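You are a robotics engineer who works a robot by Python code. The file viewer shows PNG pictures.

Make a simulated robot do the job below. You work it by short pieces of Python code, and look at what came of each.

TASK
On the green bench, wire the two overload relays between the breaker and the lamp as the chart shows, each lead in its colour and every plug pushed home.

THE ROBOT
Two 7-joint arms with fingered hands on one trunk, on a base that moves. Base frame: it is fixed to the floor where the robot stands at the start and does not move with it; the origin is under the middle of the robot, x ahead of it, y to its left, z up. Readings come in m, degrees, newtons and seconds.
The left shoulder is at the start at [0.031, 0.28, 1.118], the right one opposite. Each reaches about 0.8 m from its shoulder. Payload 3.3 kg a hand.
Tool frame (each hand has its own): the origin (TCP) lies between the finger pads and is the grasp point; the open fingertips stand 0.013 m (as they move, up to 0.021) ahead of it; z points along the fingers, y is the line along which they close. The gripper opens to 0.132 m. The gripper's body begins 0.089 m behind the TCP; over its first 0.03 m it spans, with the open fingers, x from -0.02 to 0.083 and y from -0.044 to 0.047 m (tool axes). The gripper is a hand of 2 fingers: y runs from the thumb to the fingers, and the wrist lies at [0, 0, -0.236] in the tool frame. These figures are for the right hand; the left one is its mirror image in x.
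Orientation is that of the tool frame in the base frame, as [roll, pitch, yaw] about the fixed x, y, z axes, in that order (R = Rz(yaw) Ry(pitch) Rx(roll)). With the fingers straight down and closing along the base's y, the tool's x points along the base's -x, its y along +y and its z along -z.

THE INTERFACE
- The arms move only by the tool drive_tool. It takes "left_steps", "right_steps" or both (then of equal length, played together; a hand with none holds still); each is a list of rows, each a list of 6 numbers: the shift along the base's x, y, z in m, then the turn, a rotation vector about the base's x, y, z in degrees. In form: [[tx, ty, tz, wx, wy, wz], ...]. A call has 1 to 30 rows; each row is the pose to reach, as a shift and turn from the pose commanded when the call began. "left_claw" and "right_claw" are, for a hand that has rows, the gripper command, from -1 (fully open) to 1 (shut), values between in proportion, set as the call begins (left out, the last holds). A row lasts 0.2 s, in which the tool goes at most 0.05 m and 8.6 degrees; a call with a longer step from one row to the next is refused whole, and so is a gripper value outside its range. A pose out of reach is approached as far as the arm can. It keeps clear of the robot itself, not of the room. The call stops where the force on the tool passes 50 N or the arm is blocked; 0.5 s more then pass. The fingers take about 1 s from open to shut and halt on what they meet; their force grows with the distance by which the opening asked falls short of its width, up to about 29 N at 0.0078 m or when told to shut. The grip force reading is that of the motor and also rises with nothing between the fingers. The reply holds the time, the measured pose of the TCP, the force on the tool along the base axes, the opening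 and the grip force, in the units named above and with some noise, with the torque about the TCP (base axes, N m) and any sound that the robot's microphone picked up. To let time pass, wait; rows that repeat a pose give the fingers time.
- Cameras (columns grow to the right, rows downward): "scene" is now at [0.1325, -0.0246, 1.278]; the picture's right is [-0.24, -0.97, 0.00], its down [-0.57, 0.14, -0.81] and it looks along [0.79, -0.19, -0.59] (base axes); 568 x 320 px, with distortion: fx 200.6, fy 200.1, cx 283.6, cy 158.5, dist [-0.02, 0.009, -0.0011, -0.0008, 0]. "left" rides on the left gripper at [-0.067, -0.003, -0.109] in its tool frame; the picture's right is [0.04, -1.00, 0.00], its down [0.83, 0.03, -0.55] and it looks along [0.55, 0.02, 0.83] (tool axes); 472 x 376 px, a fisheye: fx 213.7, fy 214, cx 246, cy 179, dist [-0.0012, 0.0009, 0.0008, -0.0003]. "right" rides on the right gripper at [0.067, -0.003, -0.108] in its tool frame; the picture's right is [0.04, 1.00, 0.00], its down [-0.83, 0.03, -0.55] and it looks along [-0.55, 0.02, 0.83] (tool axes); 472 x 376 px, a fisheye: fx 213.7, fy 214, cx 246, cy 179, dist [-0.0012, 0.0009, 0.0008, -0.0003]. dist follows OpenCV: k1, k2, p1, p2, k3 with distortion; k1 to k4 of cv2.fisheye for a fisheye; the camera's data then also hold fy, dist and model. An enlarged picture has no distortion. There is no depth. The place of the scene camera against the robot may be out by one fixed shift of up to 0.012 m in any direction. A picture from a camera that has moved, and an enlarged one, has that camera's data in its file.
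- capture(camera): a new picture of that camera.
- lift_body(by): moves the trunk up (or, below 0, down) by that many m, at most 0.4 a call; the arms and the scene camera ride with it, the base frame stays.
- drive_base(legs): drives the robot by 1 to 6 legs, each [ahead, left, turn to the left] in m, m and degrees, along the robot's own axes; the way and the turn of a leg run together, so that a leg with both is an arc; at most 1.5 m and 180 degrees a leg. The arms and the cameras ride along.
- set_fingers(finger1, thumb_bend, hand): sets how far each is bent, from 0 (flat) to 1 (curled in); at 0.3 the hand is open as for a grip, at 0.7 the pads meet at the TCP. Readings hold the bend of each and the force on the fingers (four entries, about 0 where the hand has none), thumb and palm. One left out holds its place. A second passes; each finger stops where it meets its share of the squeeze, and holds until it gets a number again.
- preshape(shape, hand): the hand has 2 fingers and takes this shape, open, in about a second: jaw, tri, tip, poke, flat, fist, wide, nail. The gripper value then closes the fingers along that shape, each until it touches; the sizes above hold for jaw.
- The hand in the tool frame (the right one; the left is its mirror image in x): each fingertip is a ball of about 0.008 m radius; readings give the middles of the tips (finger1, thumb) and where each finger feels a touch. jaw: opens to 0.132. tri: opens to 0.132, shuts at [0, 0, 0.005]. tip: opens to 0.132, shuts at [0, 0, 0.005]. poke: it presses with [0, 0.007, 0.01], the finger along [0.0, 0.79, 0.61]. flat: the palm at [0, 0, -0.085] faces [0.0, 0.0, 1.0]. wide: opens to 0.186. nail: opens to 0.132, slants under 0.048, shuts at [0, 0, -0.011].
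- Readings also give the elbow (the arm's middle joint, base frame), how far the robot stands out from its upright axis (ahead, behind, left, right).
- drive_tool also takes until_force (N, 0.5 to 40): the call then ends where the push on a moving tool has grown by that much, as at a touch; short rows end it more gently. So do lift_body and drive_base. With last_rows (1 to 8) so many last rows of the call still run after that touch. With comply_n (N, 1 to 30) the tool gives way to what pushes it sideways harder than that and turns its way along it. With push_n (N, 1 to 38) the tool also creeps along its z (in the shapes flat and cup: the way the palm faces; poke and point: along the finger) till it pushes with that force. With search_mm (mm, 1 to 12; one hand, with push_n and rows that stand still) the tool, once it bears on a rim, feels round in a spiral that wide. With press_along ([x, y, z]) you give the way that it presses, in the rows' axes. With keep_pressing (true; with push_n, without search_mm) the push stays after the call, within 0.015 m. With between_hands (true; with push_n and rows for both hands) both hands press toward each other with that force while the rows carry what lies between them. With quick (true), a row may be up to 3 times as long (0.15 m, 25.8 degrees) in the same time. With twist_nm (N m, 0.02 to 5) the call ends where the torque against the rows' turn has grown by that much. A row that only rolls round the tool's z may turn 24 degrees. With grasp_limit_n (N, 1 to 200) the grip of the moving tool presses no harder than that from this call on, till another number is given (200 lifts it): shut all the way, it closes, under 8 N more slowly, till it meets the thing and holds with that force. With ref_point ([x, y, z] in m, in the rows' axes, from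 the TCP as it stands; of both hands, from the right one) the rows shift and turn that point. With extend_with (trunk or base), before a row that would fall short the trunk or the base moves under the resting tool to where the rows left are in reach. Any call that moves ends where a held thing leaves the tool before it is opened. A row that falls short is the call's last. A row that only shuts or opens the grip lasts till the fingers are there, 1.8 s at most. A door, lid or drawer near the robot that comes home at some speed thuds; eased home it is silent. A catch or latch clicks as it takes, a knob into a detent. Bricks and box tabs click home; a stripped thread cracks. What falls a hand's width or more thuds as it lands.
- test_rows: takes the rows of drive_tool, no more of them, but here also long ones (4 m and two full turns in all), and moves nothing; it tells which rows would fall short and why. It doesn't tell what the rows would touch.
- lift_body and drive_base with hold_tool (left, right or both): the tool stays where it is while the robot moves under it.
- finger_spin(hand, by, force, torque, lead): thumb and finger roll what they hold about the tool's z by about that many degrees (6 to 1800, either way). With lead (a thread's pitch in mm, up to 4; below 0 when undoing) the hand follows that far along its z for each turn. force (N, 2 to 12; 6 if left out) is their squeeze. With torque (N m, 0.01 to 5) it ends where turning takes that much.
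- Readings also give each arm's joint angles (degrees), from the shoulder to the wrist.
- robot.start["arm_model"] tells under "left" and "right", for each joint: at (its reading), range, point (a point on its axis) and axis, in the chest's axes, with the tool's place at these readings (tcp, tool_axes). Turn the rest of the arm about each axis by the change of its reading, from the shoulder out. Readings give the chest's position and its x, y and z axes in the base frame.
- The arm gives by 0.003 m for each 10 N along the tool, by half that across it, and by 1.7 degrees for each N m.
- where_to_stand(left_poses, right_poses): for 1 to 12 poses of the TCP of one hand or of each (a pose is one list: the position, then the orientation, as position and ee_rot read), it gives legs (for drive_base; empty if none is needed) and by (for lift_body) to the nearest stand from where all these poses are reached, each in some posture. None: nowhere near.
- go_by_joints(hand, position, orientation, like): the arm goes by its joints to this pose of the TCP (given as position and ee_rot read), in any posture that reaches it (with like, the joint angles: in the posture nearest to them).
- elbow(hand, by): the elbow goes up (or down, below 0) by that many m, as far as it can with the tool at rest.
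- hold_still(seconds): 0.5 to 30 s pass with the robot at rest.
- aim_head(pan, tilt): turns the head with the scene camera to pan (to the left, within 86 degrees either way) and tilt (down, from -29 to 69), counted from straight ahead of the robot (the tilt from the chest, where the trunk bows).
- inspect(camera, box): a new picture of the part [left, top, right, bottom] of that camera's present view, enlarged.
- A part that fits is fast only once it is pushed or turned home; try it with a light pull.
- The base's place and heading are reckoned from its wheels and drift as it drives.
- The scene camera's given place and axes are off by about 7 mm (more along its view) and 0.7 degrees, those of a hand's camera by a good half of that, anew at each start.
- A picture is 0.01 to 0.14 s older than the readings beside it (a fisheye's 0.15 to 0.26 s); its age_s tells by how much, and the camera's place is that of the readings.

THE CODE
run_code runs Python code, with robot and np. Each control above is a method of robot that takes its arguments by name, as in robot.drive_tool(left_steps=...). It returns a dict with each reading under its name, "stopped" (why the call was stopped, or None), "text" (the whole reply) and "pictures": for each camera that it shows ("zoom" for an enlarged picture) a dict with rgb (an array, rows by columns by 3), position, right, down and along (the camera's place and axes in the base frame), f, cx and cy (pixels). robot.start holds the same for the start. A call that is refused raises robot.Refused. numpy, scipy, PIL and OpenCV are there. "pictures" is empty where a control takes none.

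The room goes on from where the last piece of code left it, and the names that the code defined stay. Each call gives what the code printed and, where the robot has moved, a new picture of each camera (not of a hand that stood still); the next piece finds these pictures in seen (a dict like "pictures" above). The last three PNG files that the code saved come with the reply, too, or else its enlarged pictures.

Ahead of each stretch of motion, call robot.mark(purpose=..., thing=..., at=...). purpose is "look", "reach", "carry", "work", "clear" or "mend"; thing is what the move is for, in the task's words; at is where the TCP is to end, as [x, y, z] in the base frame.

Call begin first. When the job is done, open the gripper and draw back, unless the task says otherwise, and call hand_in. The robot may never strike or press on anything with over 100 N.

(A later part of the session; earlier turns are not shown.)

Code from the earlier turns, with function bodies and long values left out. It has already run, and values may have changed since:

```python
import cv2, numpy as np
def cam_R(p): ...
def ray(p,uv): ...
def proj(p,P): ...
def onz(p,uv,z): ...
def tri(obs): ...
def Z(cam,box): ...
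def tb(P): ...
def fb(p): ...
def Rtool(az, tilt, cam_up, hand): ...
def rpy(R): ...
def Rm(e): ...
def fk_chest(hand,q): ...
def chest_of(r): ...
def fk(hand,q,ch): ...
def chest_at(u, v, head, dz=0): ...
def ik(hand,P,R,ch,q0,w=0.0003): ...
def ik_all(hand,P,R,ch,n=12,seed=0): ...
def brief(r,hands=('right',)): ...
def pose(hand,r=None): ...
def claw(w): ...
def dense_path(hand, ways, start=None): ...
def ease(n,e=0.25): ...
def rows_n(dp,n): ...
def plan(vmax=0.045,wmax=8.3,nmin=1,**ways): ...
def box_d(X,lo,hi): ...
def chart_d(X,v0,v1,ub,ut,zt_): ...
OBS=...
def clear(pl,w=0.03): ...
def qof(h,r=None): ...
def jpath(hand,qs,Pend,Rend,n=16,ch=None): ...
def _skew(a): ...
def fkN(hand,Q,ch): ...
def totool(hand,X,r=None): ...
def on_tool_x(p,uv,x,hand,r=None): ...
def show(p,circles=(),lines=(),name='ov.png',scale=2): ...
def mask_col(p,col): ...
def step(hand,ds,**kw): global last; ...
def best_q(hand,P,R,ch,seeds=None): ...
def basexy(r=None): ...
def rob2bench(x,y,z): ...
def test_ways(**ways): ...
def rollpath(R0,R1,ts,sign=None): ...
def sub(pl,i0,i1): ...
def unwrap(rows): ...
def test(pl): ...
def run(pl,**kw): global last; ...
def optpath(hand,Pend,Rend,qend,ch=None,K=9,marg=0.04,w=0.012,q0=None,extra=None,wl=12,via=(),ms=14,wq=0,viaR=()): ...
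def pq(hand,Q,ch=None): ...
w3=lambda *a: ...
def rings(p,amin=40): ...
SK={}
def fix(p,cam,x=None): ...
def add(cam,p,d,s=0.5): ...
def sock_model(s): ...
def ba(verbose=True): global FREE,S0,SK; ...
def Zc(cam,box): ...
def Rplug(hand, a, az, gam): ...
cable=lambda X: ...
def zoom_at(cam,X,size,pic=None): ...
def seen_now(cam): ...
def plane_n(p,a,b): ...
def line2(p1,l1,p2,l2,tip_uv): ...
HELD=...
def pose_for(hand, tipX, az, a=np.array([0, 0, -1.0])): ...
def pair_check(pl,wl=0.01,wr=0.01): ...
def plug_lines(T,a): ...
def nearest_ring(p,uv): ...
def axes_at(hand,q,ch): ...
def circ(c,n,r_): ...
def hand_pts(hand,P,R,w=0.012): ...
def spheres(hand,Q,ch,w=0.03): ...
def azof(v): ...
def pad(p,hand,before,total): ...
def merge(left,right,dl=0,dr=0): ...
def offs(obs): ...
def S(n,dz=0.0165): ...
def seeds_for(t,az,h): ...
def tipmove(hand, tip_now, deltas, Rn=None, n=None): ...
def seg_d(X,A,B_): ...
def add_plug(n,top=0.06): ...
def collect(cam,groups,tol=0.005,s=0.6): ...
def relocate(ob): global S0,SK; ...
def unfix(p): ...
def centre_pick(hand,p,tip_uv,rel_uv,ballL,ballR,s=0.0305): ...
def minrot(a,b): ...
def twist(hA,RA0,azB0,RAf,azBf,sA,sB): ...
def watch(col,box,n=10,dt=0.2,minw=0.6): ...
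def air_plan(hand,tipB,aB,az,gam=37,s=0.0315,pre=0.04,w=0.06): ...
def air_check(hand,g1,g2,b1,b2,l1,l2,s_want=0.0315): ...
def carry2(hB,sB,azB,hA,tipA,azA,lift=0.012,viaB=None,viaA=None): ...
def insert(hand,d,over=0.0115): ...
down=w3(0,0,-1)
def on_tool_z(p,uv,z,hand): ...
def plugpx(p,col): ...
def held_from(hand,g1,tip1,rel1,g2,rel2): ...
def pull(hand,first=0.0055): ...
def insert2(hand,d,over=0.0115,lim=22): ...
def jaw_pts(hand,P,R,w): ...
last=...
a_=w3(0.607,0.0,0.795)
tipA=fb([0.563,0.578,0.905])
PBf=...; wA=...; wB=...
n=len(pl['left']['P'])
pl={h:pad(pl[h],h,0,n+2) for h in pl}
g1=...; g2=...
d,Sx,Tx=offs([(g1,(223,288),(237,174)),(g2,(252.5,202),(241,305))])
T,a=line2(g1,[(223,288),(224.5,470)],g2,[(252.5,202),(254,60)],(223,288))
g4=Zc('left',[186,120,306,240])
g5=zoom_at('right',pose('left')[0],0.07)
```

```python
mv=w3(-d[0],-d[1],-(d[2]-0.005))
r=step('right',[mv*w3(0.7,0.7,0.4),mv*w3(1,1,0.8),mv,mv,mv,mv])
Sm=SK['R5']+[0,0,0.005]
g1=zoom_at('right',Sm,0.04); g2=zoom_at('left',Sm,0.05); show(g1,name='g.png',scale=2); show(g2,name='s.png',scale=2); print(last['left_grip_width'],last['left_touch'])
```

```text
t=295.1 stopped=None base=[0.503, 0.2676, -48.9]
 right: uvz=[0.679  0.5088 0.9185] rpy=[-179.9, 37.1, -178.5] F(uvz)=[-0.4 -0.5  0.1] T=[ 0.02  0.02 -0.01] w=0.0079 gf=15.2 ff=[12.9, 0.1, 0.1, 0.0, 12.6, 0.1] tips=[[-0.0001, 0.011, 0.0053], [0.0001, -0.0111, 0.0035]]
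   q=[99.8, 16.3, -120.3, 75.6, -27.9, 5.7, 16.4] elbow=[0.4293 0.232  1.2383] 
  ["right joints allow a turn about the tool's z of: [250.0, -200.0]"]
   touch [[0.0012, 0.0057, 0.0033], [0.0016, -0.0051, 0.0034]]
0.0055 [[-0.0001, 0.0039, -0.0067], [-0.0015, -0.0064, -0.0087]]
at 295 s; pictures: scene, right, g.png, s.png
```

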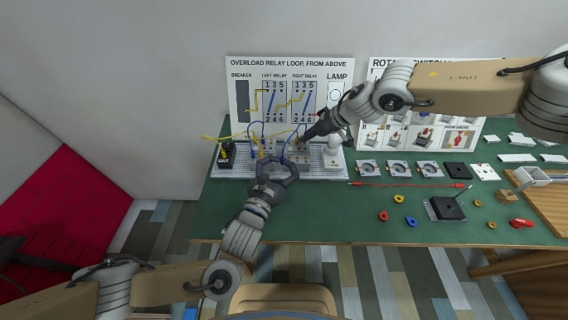

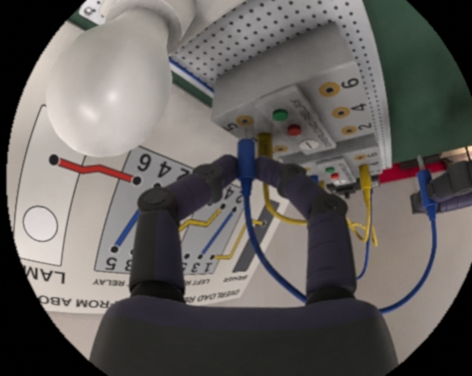

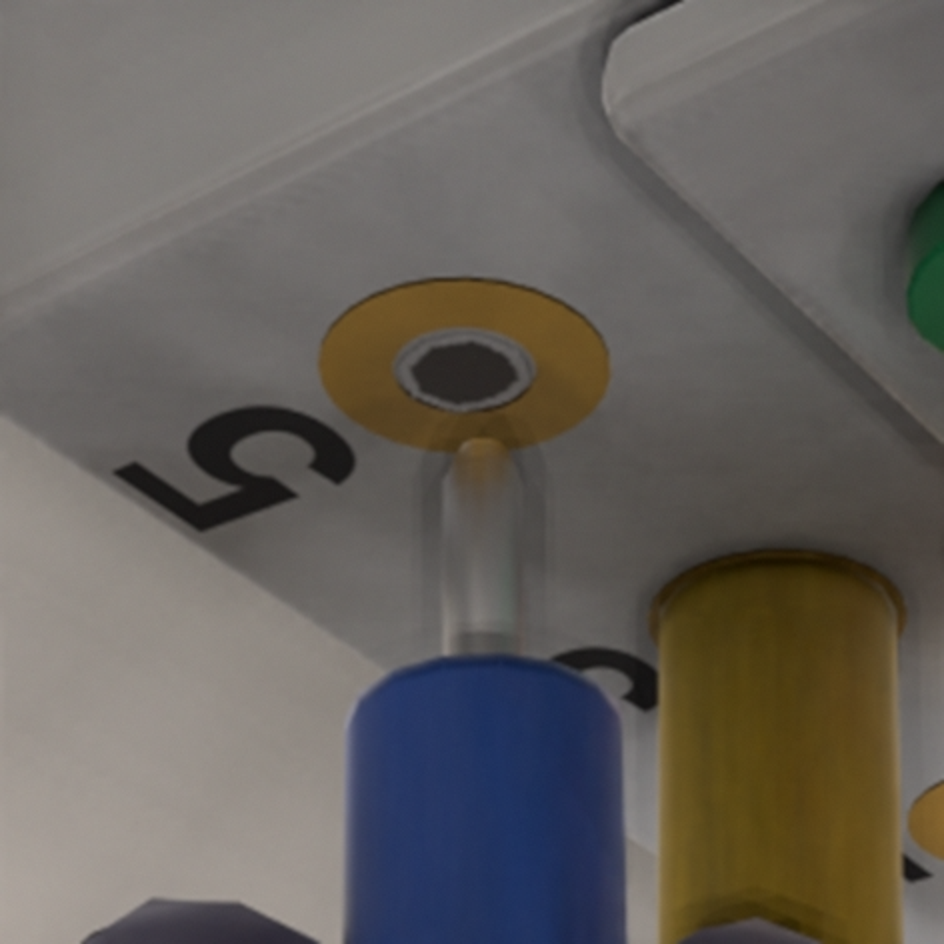

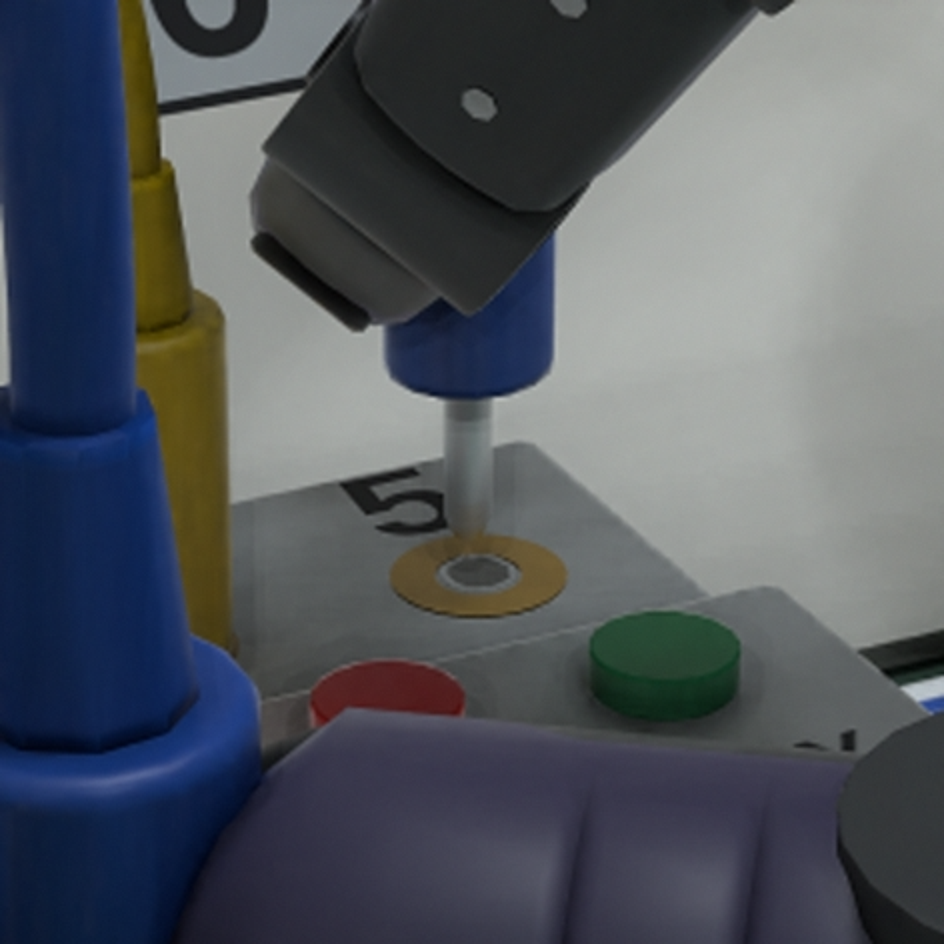

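```python
d,Sx,Tx=offs([(g1,(240.5,222),(232,185)),(g2,(234,275),(239,287.5))])
if np.abs(d[:2]).max()<0.0018:
    robot.mark(purpose='work',thing='blue plug into socket 5 of the right relay',at=(pose('right')[0]-[0,0,0.018]).round(3).tolist())
    ok=insert('right',d*w3(0.8,0.8,1),over=0.012); print(ok)
    g1=zoom_at('right',SK['R5']+[0,0,0.01],0.06); g2=zoom_at('left',SK['R5']+[0,0,0.01],0.06); show(g1,name='g.png',scale=1); show(g2,name='s.png',scale=1)
    print(last['left_grip_width'],last['left_touch'])
```

```text
socket [0.6796 0.5092 0.8785] [0.0008 0.0008] tip [0.6792 0.5103 0.8814] [0.0012 0.0012] tip-socket [-0.0003  0.0012  0.0029]
t=296.8 stopped=None base=[0.503, 0.2676, -48.9]
 right: uvz=[0.6784 0.5073 0.9099] rpy=[-179.9, 37.2, -178.6] F(uvz)=[0.6 0.3 2.9] T=[ 0.   -0.01  0.03] w=0.0076 gf=22.9 ff=[14.7, 0.0, 0.0, 0.0, 14.6, 0.1] tips=[[-0.0001, 0.011, 0.0053], [0.0005, -0.0095, 0.0039]]
   q=[98.5, 16.3, -120.5, 75.1, -27.1, 5.2, 15.6] elbow=[0.4276 0.2309 1.2319] 
  ["right joints allow a turn about the tool's z of: [250.0, -200.0]"]
   touch [[0.0019, 0.0067, 0.0024], [0.0019, -0.005, 0.0027]]
depth 0.005684118644604275
t=298.5 stopped=None base=[0.5031, 0.2676, -48.9]
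 right: uvz=[0.6803 0.5077 0.9005] rpy=[-179.9, 37.6, -178.7] F(uvz)=[2.  2.1 9.1] T=[-0.    0.03 -0.01] w=0.0085 gf=24.1 ff=[21.0, 0.0, 0.1, 0.1, 21.8, 0.0] tips=[[-0.0005, 0.0101, 0.0041], [0.0001, -0.0081, 0.0023]]
   q=[98.0, 15.5, -122.7, 73.9, -24.5, 5.5, 16.2] elbow=[0.4319 0.2328 1.228 ] 
  ["right joints allow a turn about the tool's z of: [260.0, -200.0]"]
   touch [[0.0023, 0.0062, 0.0032], [0.002, -0.0033, 0.0019]]
depth 0.01508411864460435
False
0.0055 [[0.0001, 0.0045, -0.0078], [-0.0004, -0.0064, -0.0095]]
at 299 s; pictures: scene, right, g.png, s.png
```

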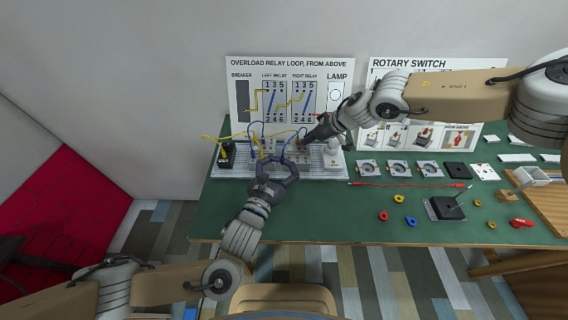

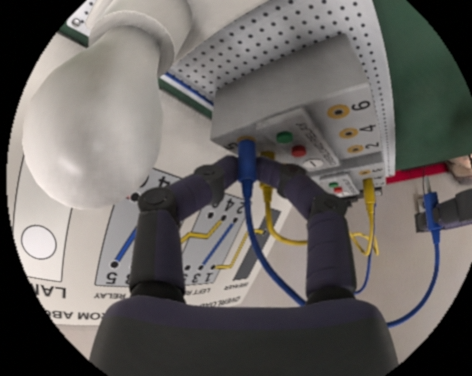

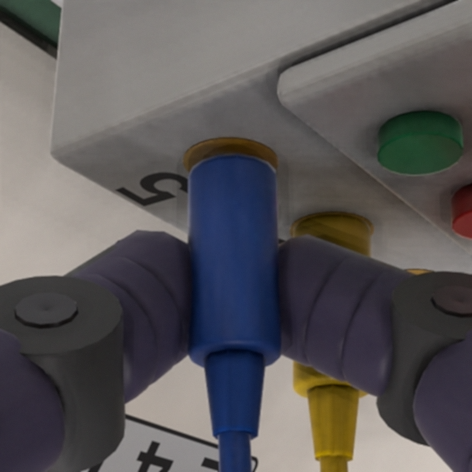

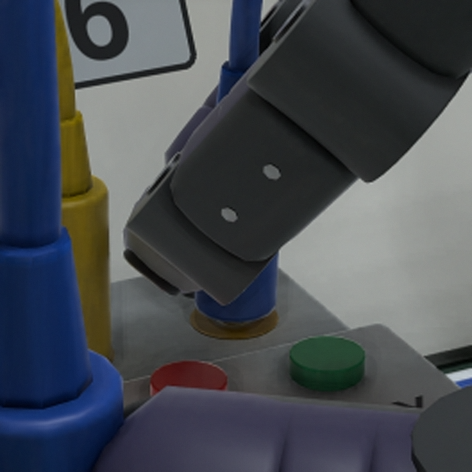

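```python
r=step('right',[[0.0003,0.0003,-0.002],[0.0005,0.0005,-0.0035],[0.0005,0.0005,-0.005],[0.0005,0.0005,-0.005]],until_force=12)
g1=zoom_at('right',SK['R5']+[0,0,0.01],0.06); g2=zoom_at('left',SK['R5']+[0,0,0.01],0.06); show(g1,name='g.png',scale=1); show(g2,name='s.png',scale=1)
```

```text
t=299.5 stopped=None base=[0.503, 0.2676, -48.9]
 right: uvz=[0.6813 0.5092 0.8978] rpy=[-179.7, 37.9, -178.5] F(uvz)=[ 1.8  0.8 15.1] T=[0.01 0.02 0.  ] w=0.0086 gf=24.1 ff=[21.0, 0.0, 0.1, 0.0, 22.5, 0.1] tips=[[-0.0005, 0.0101, 0.0041], [0.0001, -0.0081, 0.0023]]
   q=[97.4, 15.3, -122.7, 73.4, -24.1, 5.4, 15.9] elbow=[0.4275 0.2339 1.2265] 
  ["right joints allow a turn about the tool's z of: [260.0, -200.0]", 'heard: snap']
   touch [[0.0015, 0.0061, 0.0022], [0.0021, -0.0041, 0.0025]]
at 300 s; pictures: scene, g.png, s.png
```

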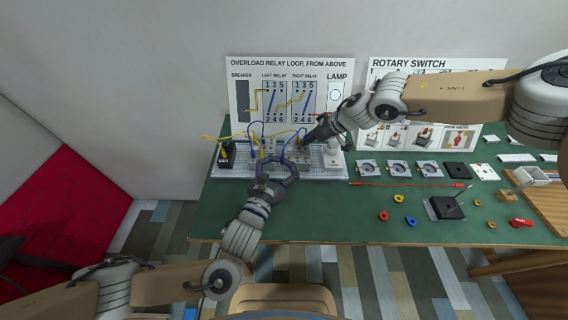

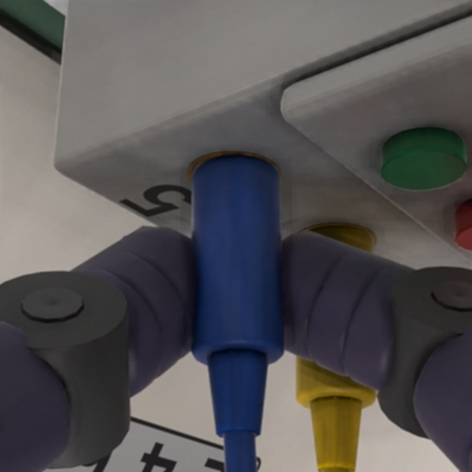

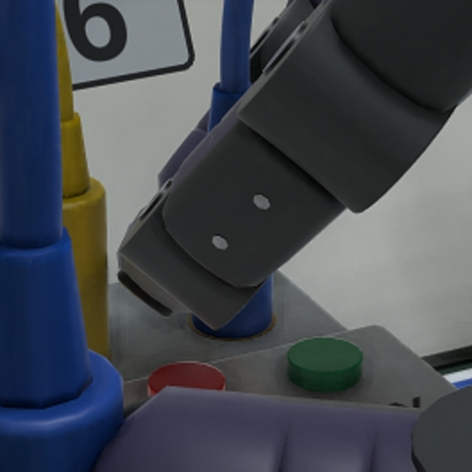

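```python
r=pull('right',0.009)
g1=zoom_at('right',SK['R5']+[0,0,0.01],0.06); show(g1,name='g.png',scale=1); print(last['left_grip_width'],last['left_touch'])
```

```text
t=300.4 stopped=None base=[0.5031, 0.2676, -48.9]
 right: uvz=[0.6809 0.5083 0.9002] rpy=[-179.9, 37.4, -178.7] F(uvz)=[3.1 2.5 0.7] T=[ 0.   -0.04 -0.01] w=0.0085 gf=24.0 ff=[20.1, 0.0, 0.0, 0.0, 21.2, 0.0] tips=[[-0.0005, 0.0101, 0.0041], [0.0001, -0.0081, 0.0023]]
   q=[97.9, 15.4, -122.5, 74.0, -24.9, 5.3, 16.2] elbow=[0.4311 0.2319 1.2288] 
  ["right joints allow a turn about the tool's z of: [250.0, -200.0]"]
   touch [[0.0013, 0.0064, 0.0018], [0.0017, -0.0044, 0.002]]
t=301.1 stopped=None base=[0.5031, 0.2676, -48.9]
 right: uvz=[0.6805 0.5082 0.9007] rpy=[-179.9, 37.3, -178.7] F(uvz)=[ 3.9  3.2 -2.4] T=[ 0.03 -0.03 -0.04] w=0.0082 gf=24.3 ff=[19.6, 0.1, 0.0, 0.0, 20.7, 0.0] tips=[[-0.0005, 0.0101, 0.0041], [0.0001, -0.0081, 0.0023]]
   q=[98.1, 15.5, -122.4, 74.3, -25.1, 5.3, 16.3] elbow=[0.4273 0.2347 1.2302] 
  ["right joints allow a turn about the tool's z of: [250.0, -200.0]"]
   touch [[0.0017, 0.0063, 0.0032], [0.0026, -0.0038, 0.0021]]
raised 0.01095
0.0055 [[-0.0001, 0.0041, -0.0074], [-0.001, -0.0059, -0.0089]]
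at 301 s; pictures: scene, g.png
```

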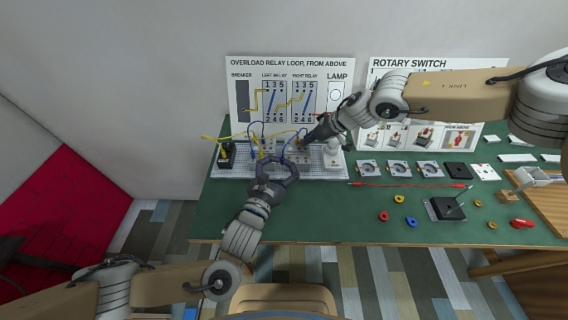

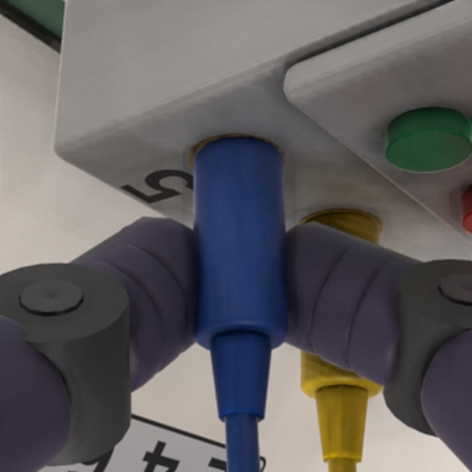

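```python
add_plug('R5'); ch=chest_of(last)
Tl,r1=tri([(g4,(249.5,372)),(g5,(181,109))]); El,r2=tri([(g4,(238,106)),(g5,(260,306))]); print(totool('left',Tl),r1,totool('left',El),r2,np.linalg.norm(Tl-El))
g4=Zc('left',[186,120,306,240]); show(g4,name='g.png',scale=2)
HELD['left']=dict(tip=w3(0.031,-0.0003,-0.0065),a=w3(1,0,0))
for az in (-15,-20,-25,-30):
    Pf,Rf=pose_for('left',SK['R4']-[0,0,0.014],az); q,e,m=best_q('left',Pf,Rf,ch,seeds=[qof('left')]); print(az,q.round(0),round(e,4),round(m))
P,R=pose('right')
Pw=fb([0.615,0.432,0.985]); Rw=Rplug('right',down,84,37)
print(best_q('right',Pw,Rw,ch,seeds=[qof('right')]))
wR=[(P-R[:,2]*0.035,R),(fb([0.64,0.462,0.972]),Rplug('right',down,64,37)),(Pw,Rw)]
azA=-22
PAf,RAf=pose_for('left',SK['R4']+[0,0,0.012],azA)
hA=fb([np.cos(np.radians(azA)),np.sin(np.radians(azA)),0])
wL=[(PAf-hA*0.02+[0,0,0.008],RAf),(PAf,RAf)]
pl=merge((wL,dict(vmax=0.014)),(wR,dict(vmax=0.022)),5,0); pair_check(pl,0.007,0.018); clear(pl,0.014); test(pl)
for P_,R_ in zip(pl['right']['P'],pl['right']['R']):
    X,rad=jaw_pts('right',P_,R_,0.018); print(round(float((OBS['bulb'](X)-rad).min()),3),end=' ')
```

```text
[ 0.0331 -0.     -0.0093] [0.0008 0.0008] [-0.0167 -0.0007 -0.0095] [0.0004 0.0004] 0.049788509334494455
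-15 [ 23.  -6. -71.  67.  50.  -9. 109.] 0.0 17
-20 [ 23.  -2. -70.  72.  44.  -8. 110.] 0.0 21
-25 [ 23.   2. -66.  75.  35.  -6. 111.] 0.0 25
-30 [ 22.   4. -61.  77.  26.  -3. 111.] 0.0 27
(array([  99.7696,   32.584 , -100.4182,   75.2264,  -54.0006,   29.8961,  -28.8923]), np.float64(3.299445481172971e-06), np.float64(29.999393275971393))
hand gap, relief distance, cord needed: [(0.053, 0.137, 0.187), (0.068, 0.132, 0.182), (0.088, 0.136, 0.187), (0.081, 0.122, 0.172), (0.073, 0.112, 0.163), (0.077, 0.114, 0.165)]
left clear {'bench': (0.056, 10, 12), 'Lrelay': (0.031, 10, 4), 'Rrelay': (0.031, 11, 2), 'Lmid': (0.035, 11, 4), 'Rmid': (0.023, 10, 0), 'board': (0.058, 10, 9), 'arch2': (0.036, 7, 4), 'plugR3': (0.034, 10, 0), 'plugL4': (0.037, 11, 4), 'arch3': (0.022, 9, 4), 'plugR5': (0.046, 11, 0)}
right clear {'bulb': (0.014, 0, 5), 'Rrelay': (0.018, 0, 0), 'Rmid': (0.009, 0, 0), 'lamp': (0.026, 0, 5), 'plugR3': (0.01, 0, 0), 'arch3': (0.02, 1, 0), 'plugR5': (-0.002, 0, 0)}
12 rows: ['every row is in reach', 'left fingertips at the last pose, as now bent (base frame): [[0.812, -0.137, 0.923], [0.791, -0.142, 0.923]]']
0.014 0.014 0.017 0.022 0.029 0.032 0.034 0.037 0.039 0.041 0.042 0.042
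at 301 s; pictures: scene, g.png
```

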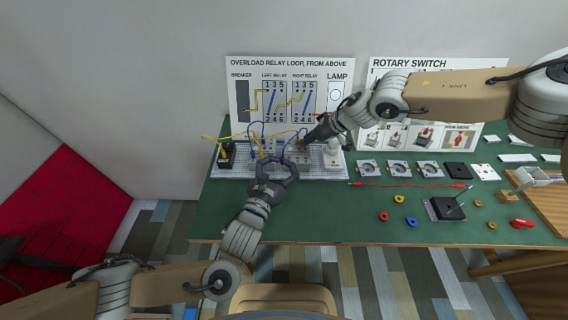

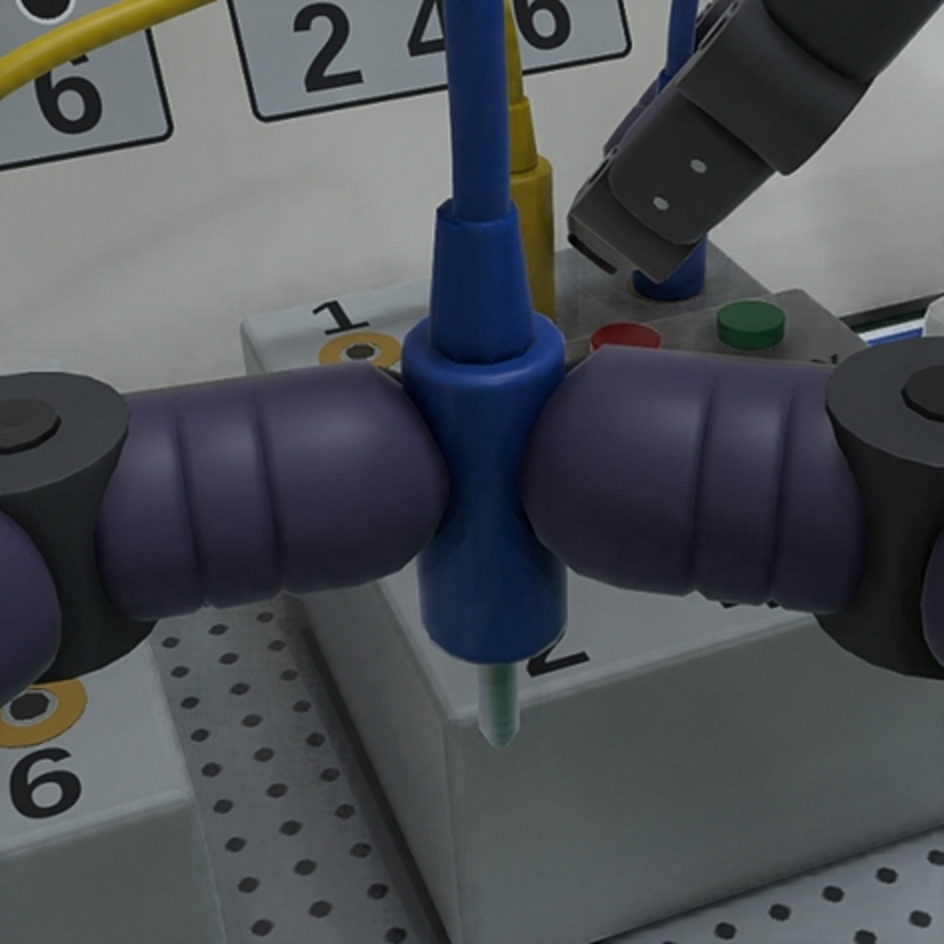

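```python
robot.mark(purpose='clear',thing='blue plug in socket 5 of the right relay',at=Pw.round(3).tolist())
r=step('right',[[0.001,0.001,-0.001],[0.001,0.001,-0.001]],right_claw=claw(0.017))
P,R=pose('right')
wR=[(P-R[:,2]*0.035,R),(fb([0.64,0.462,0.972]),Rplug('right',down,64,37)),(Pw,Rw)]
pl=merge((wL,dict(vmax=0.012)),(wR,dict(vmax=0.022)),6,0); n=len(pl['left']['P']); pl={h:pad(pl[h],h,0,n+3) for h in pl}
robot.mark(purpose='carry',thing='blue lead to socket 4 of the right relay',at=PAf.round(3).tolist())
if test(pl):
    run(pl)
    Sm=SK['R4']+[0,0,0.008]
    g1=zoom_at('left',Sm,0.05); g2=zoom_at('right',Sm,0.06); show(g1,name='g.png',scale=2); show(g2,name='s.png',scale=2)
```

```text
t=302.0 stopped=None base=[0.503, 0.2676, -48.9]
 right: uvz=[0.6793 0.5085 0.8993] rpy=[180.0, 37.1, -178.7] F(uvz)=[-0.1  0.1  0.6] T=[ 0.01 -0.02 -0.01] w=0.0152 gf=0.1 ff=[0.0, 0.0, 0.1, 0.0, 0.1, 0.0] tips=[[-0.0001, 0.0129, 0.0054], [-0.0001, -0.014, 0.0034]]
   q=[98.0, 15.4, -122.4, 73.9, -25.2, 5.6, 16.2] elbow=[0.4273 0.2347 1.2302] 
  ["right joints allow a turn about the tool's z of: [250.0, -200.0]"]
   touch None
17 rows: ['every row is in reach', 'left fingertips at the last pose, as now bent (base frame): [[0.813, -0.137, 0.923], [0.791, -0.142, 0.923]]']
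t=306.2 stopped=None base=[0.503, 0.2676, -48.9]
 left: uvz=[0.6213 0.534  0.922 ] rpy=[-50.8, 89.6, -124.3] F(uvz)=[ 0.4  0.5 -0.7] T=[-0.   -0.02  0.02] w=0.0055 gf=17.4 ff=[14.6, 0.0, 0.0, 0.0, 13.4, 0.0] tips=[[-0.0003, 0.0107, -0.0111], [0.0003, -0.0112, -0.0116]]
   q=[31.1, 4.6, -81.7, 79.6, 49.4, -17.9, 116.5] elbow=[0.2736 0.8385 0.9543]
 right: uvz=[0.6165 0.434  0.9861] rpy=[-179.6, 37.3, -146.9] F(uvz)=[-0.8 -0.2 -0.1] T=[ 0.01  0.02 -0.01] w=0.016 gf=0.0 ff=[0.1, 0.1, 0.1, 0.1, 0.1, 0.0] tips=[[-0.0002, 0.016, 0.0058], [-0.0003, -0.0174, 0.0052]]
   q=[111.8, 30.5, -125.4, 81.5, -28.9, 35.7, -13.4] elbow=[0.3982 0.162  1.2887] 
  ["left joints allow a turn about the tool's z of: [330.0, -80.0]", "right joints allow a turn about the tool's z of: [220.0, -170.0]"]
   touch left [[0.0005, 0.0044, -0.0069], [0.0009, -0.0063, -0.0093]]
   touch right None
at 306 s; pictures: scene, right, left, g.png, s.png
```

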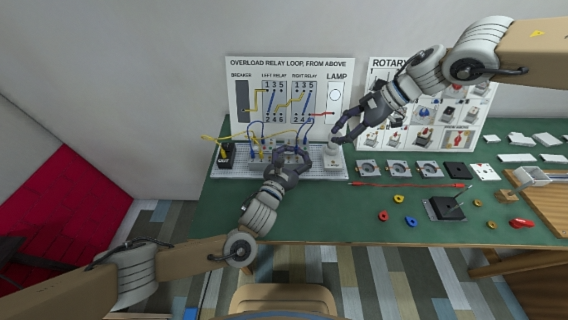

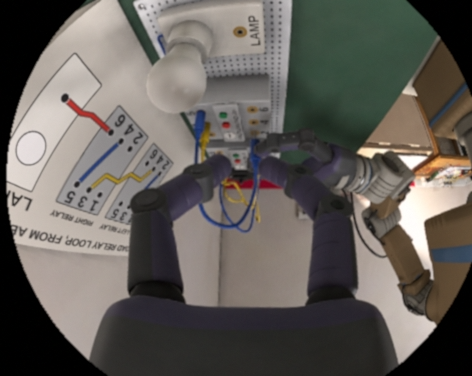

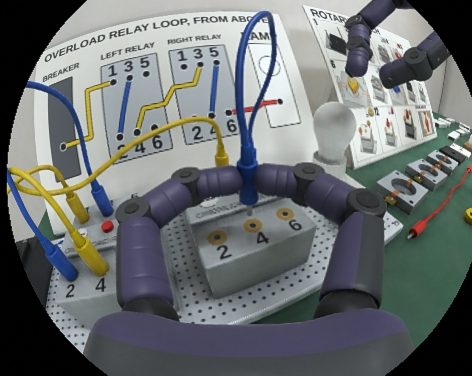

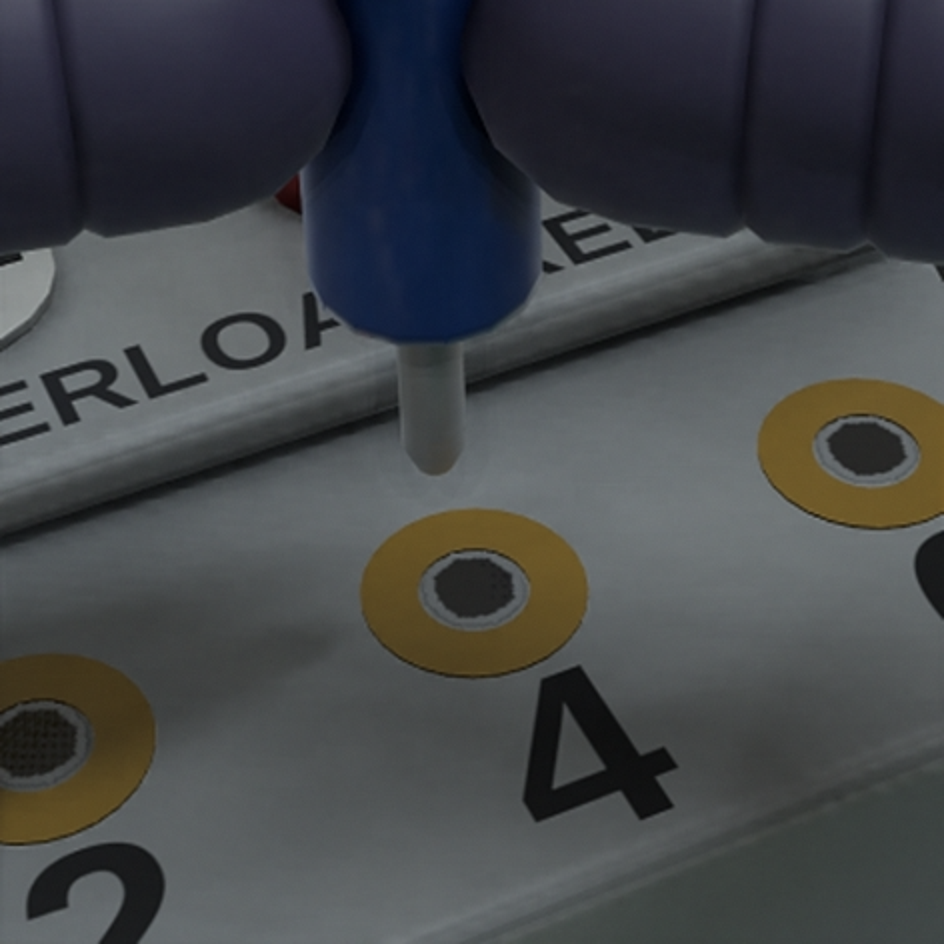

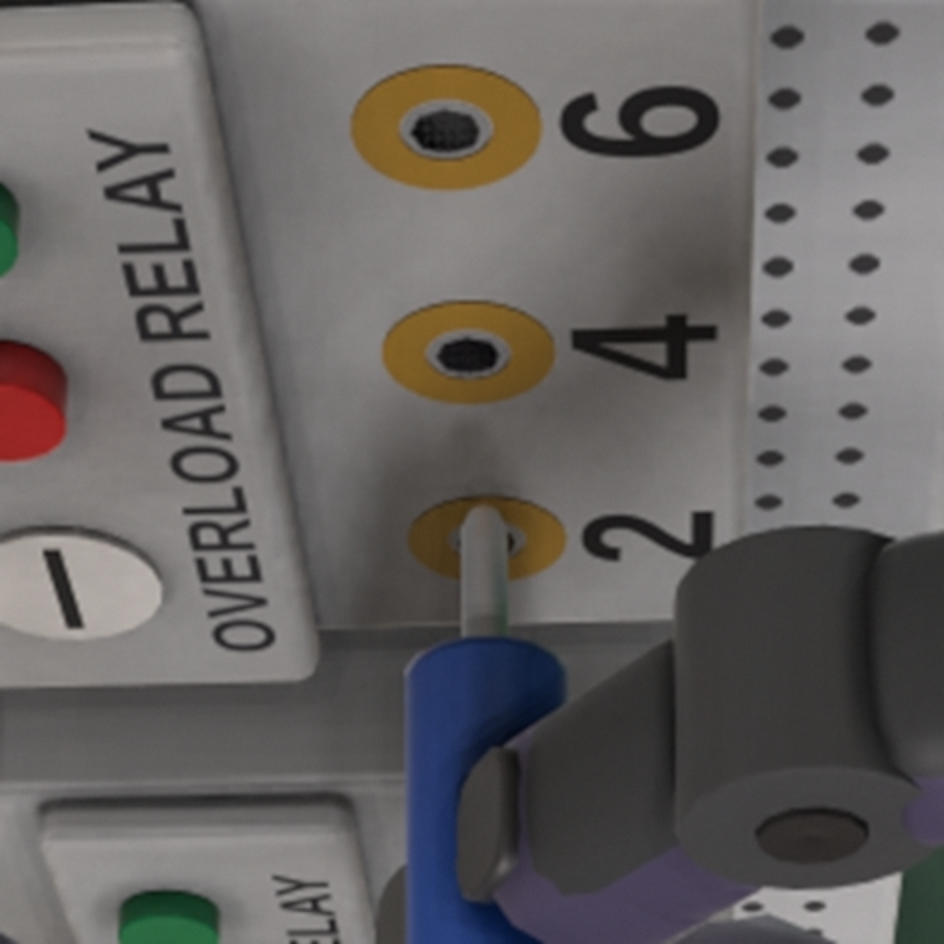

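```python
d,Sx,Tx=offs([(g1,(217.5,234),(237,295)),(g2,(242,255),(234,177))])
T,a=line2(g1,[(217.5,234),(208,20)],g2,[(242,255),(243,330)],(217.5,234)); print('axis',tb(a),'held',totool('left',Tx),a@pose('left')[1])
mv=w3(-d[0]*0.8,-d[1]*0.8,-(d[2]-0.005))
r=step('left',[mv*w3(0.7,0.7,0.5),mv,mv,mv,mv])
Sm=SK['R4']+[0,0,0.005]
g1=zoom_at('left',Sm,0.04); g2=zoom_at('right',Sm,0.05); show(g1,name='g.png',scale=2); show(g2,name='s.png',scale=2)
```

```text
socket [0.6172 0.5341 0.8771] [0.0003 0.0003] tip [0.6158 0.5368 0.889 ] [0.0002 0.0002] tip-socket [-0.0013  0.0026  0.012 ]
axis [ 0.0224 -0.0098 -0.9997] held [ 0.0329  0.0007 -0.0063] [0.9998 0.0049 0.02  ]
t=307.2 stopped=None base=[0.503, 0.2676, -48.9]
 left: uvz=[0.6223 0.5312 0.9161] rpy=[-49.8, 89.7, -123.2] F(uvz)=[-0.1 -0.1  0. ] T=[-0.01 -0.01 -0.03] w=0.0055 gf=16.9 ff=[14.5, 0.0, 0.1, 0.1, 13.4, 0.1] tips=[[-0.0003, 0.0107, -0.0111], [0.0003, -0.0112, -0.0116]]
   q=[30.8, 3.5, -81.5, 77.0, 49.1, -16.5, 117.4] elbow=[0.2725 0.8348 0.9574] 
  ["left joints allow a turn about the tool's z of: [330.0, -80.0]"]
   touch [[0.0001, 0.0033, -0.0073], [0.0006, -0.0058, -0.0096]]
at 307 s; pictures: scene, left, g.png, s.png
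```

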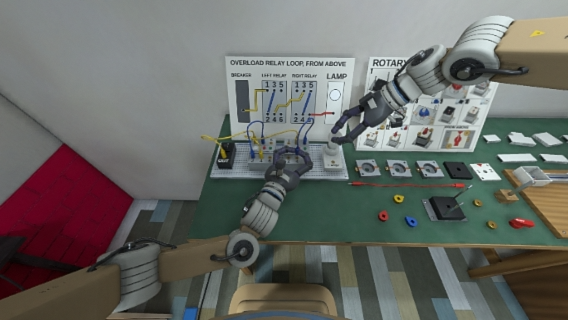

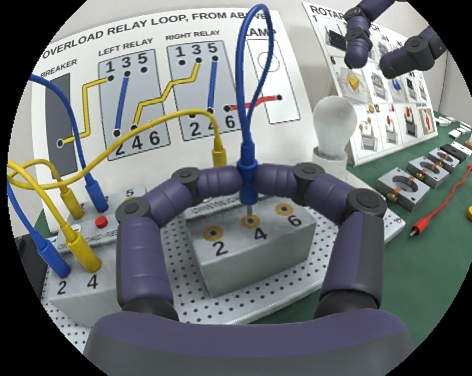

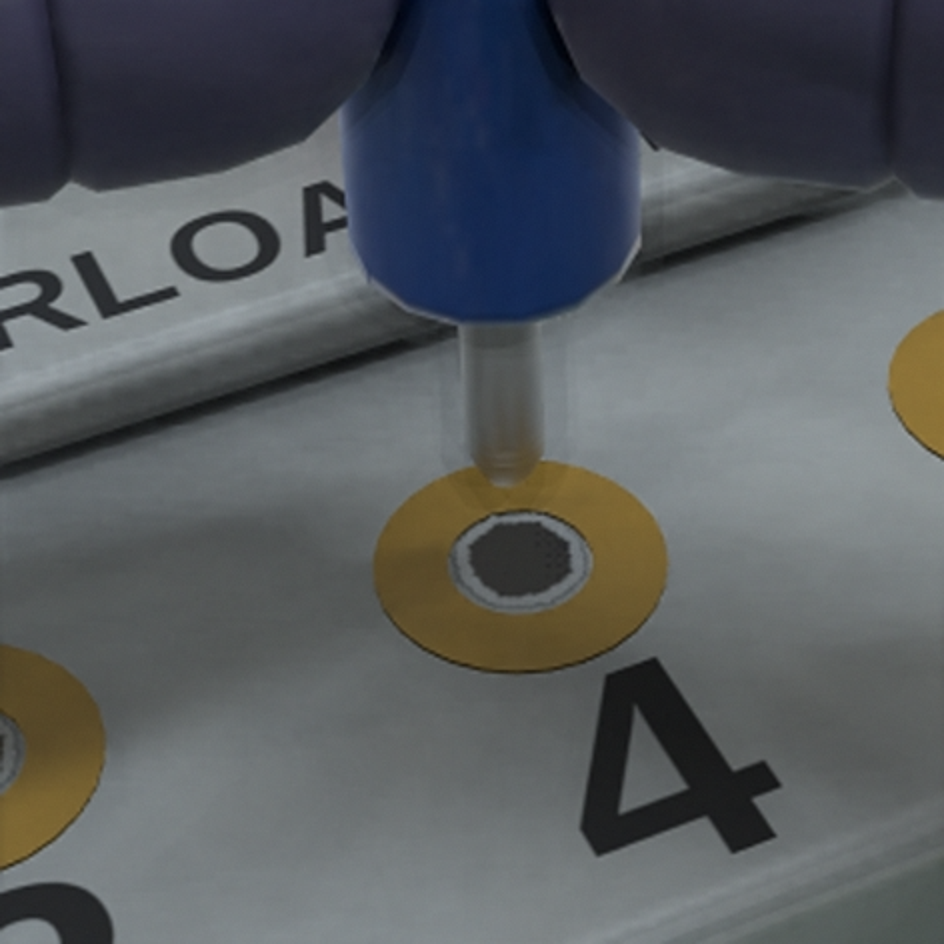

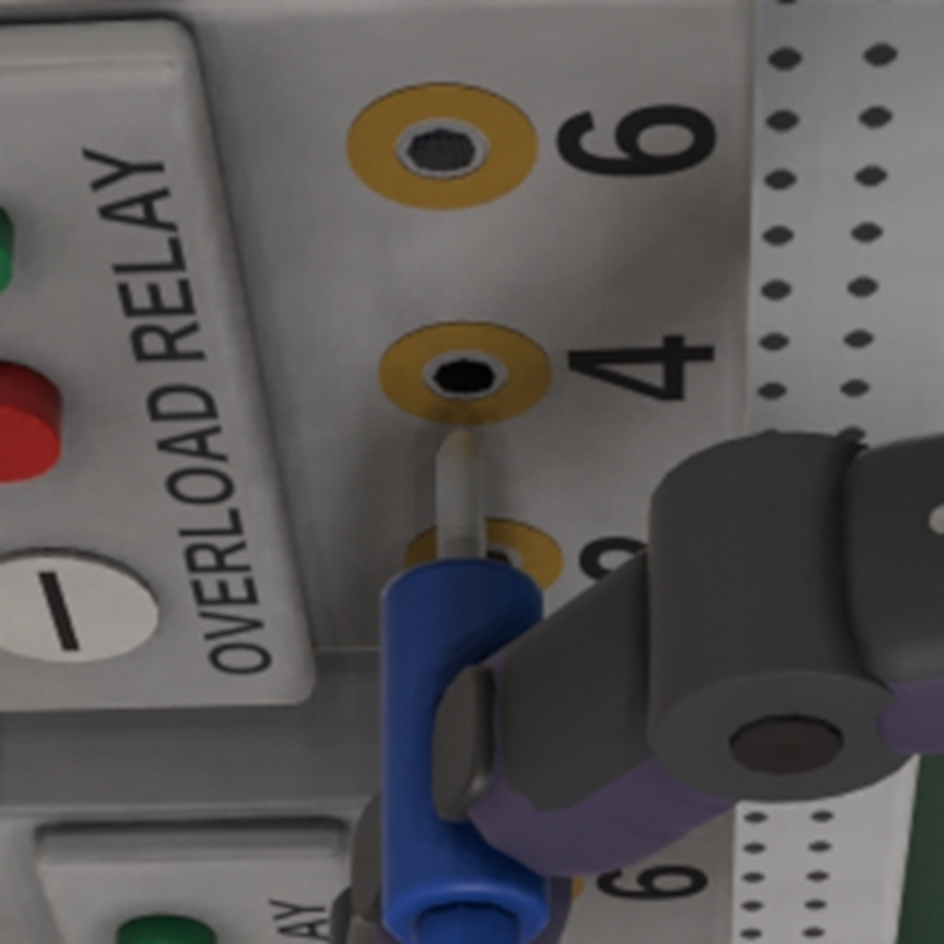

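```python
d,Sx,Tx=offs([(g1,(253,239),(260,281)),(g2,(230,216),(232,187.5))])
if np.abs(d[:2]).max()<0.0015:
    robot.mark(purpose='work',thing='blue plug into socket 4 of the right relay',at=(pose('left')[0]-[0,0,0.019]).round(3).tolist())
    ok=insert2('left',d,over=0.011); print(ok)
    g1=zoom_at('left',SK['R4']+[0,0,0.01],0.07); g2=zoom_at('right',SK['R4']+[0,0,0.01],0.06); show(g1,name='g.png',scale=1); show(g2,name='s.png',scale=1)
```

```text
socket [0.6174 0.5322 0.8774] [0.0002 0.0002] tip [0.6178 0.5325 0.8824] [0.0003 0.0003] tip-socket [0.0003 0.0003 0.005 ]
t=308.7 stopped=None base=[0.503, 0.2676, -48.9]
 left: uvz=[0.6236 0.5305 0.9038] rpy=[-42.4, 89.8, -115.7] F(uvz)=[-0.3 -0.5  3. ] T=[-0.01 -0.01 -0.01] w=0.0055 gf=17.2 ff=[13.9, 0.0, 0.1, 0.0, 13.9, 0.0] tips=[[0.0004, 0.0086, -0.0108], [0.0003, -0.0112, -0.0116]]
   q=[29.9, 2.4, -81.2, 73.3, 48.7, -13.8, 118.8] elbow=[0.2664 0.8306 0.9558] 
  ["left joints allow a turn about the tool's z of: [330.0, -80.0]"]
   touch [[-0.0011, 0.0037, -0.0082], [-0.0002, -0.006, -0.009]]
depth 0.007283109885715011
t=310.3 stopped=None base=[0.503, 0.2676, -48.9]
 left: uvz=[0.6233 0.5303 0.8954] rpy=[-42.9, 89.3, -116.3] F(uvz)=[-1.8  0.9 11.3] T=[ 0.04  0.12 -0.02] w=0.0043 gf=22.1 ff=[21.0, 0.0, 0.1, 0.0, 21.2, 0.0] tips=[[-0.0002, 0.0102, -0.0112], [0.0, -0.0111, -0.0124]]
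   q=[30.3, 1.8, -82.7, 70.5, 49.6, -12.9, 121.2] elbow=[0.2703 0.8256 0.9572] 
  ["left joints allow a turn about the tool's z of: [340.0, -70.0]", 'heard: snap']
   touch [[-0.0002, 0.0051, -0.0068], [-0.0008, -0.0058, -0.0084]]
depth 0.015683109885715085
True
at 310 s; pictures: scene, left, g.png, s.png
```

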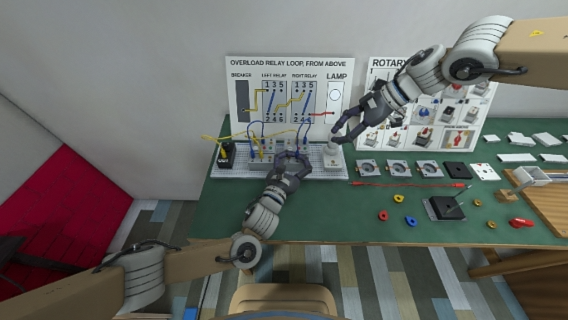

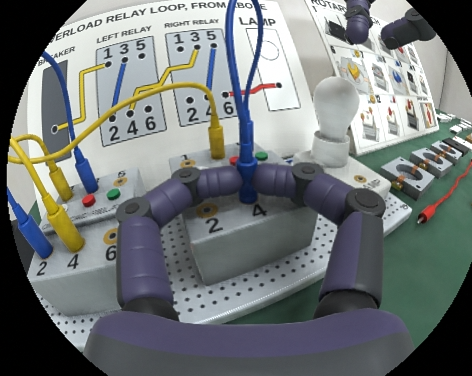

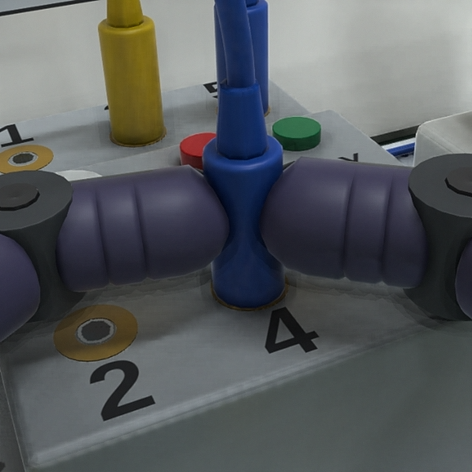

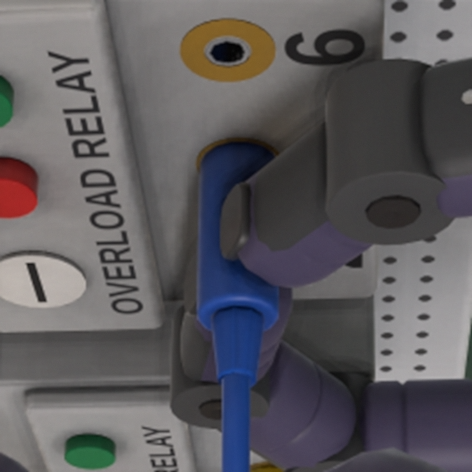

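```python
r=pull('left',0.0062)
g1=zoom_at('left',SK['R4']+[0,0,0.01],0.07); show(g1,name='o1.png',scale=1)
ps=zoom_at('scene',fb([0.57,0.30,0.83]),0.17); show(ps,name='s.png',scale=2)
pl_=zoom_at('left',fb([0.58,0.34,0.83]),0.14); show(pl_,name='g.png',scale=2)
```

```text
t=311.2 stopped=None base=[0.503, 0.2676, -48.9]
 left: uvz=[0.6232 0.5304 0.8959] rpy=[-71.3, 89.8, -144.6] F(uvz)=[ 0.  -0.9 -3.6] T=[-0.03  0.03  0.02] w=0.0045 gf=21.7 ff=[20.8, 0.0, 0.0, 0.1, 21.1, 0.0] tips=[[0.0003, 0.0089, -0.0104], [0.0, -0.0111, -0.0124]]
   q=[30.3, 2.2, -82.7, 71.7, 49.6, -13.7, 120.4] elbow=[0.2697 0.8271 0.9576] 
  ["left joints allow a turn about the tool's z of: [340.0, -80.0]"]
   touch [[0.0008, 0.0046, -0.0067], [-0.0001, -0.0064, -0.0076]]
raised 0.0062
at 311 s; pictures: scene, left, o1.png, s.png, g.png
```

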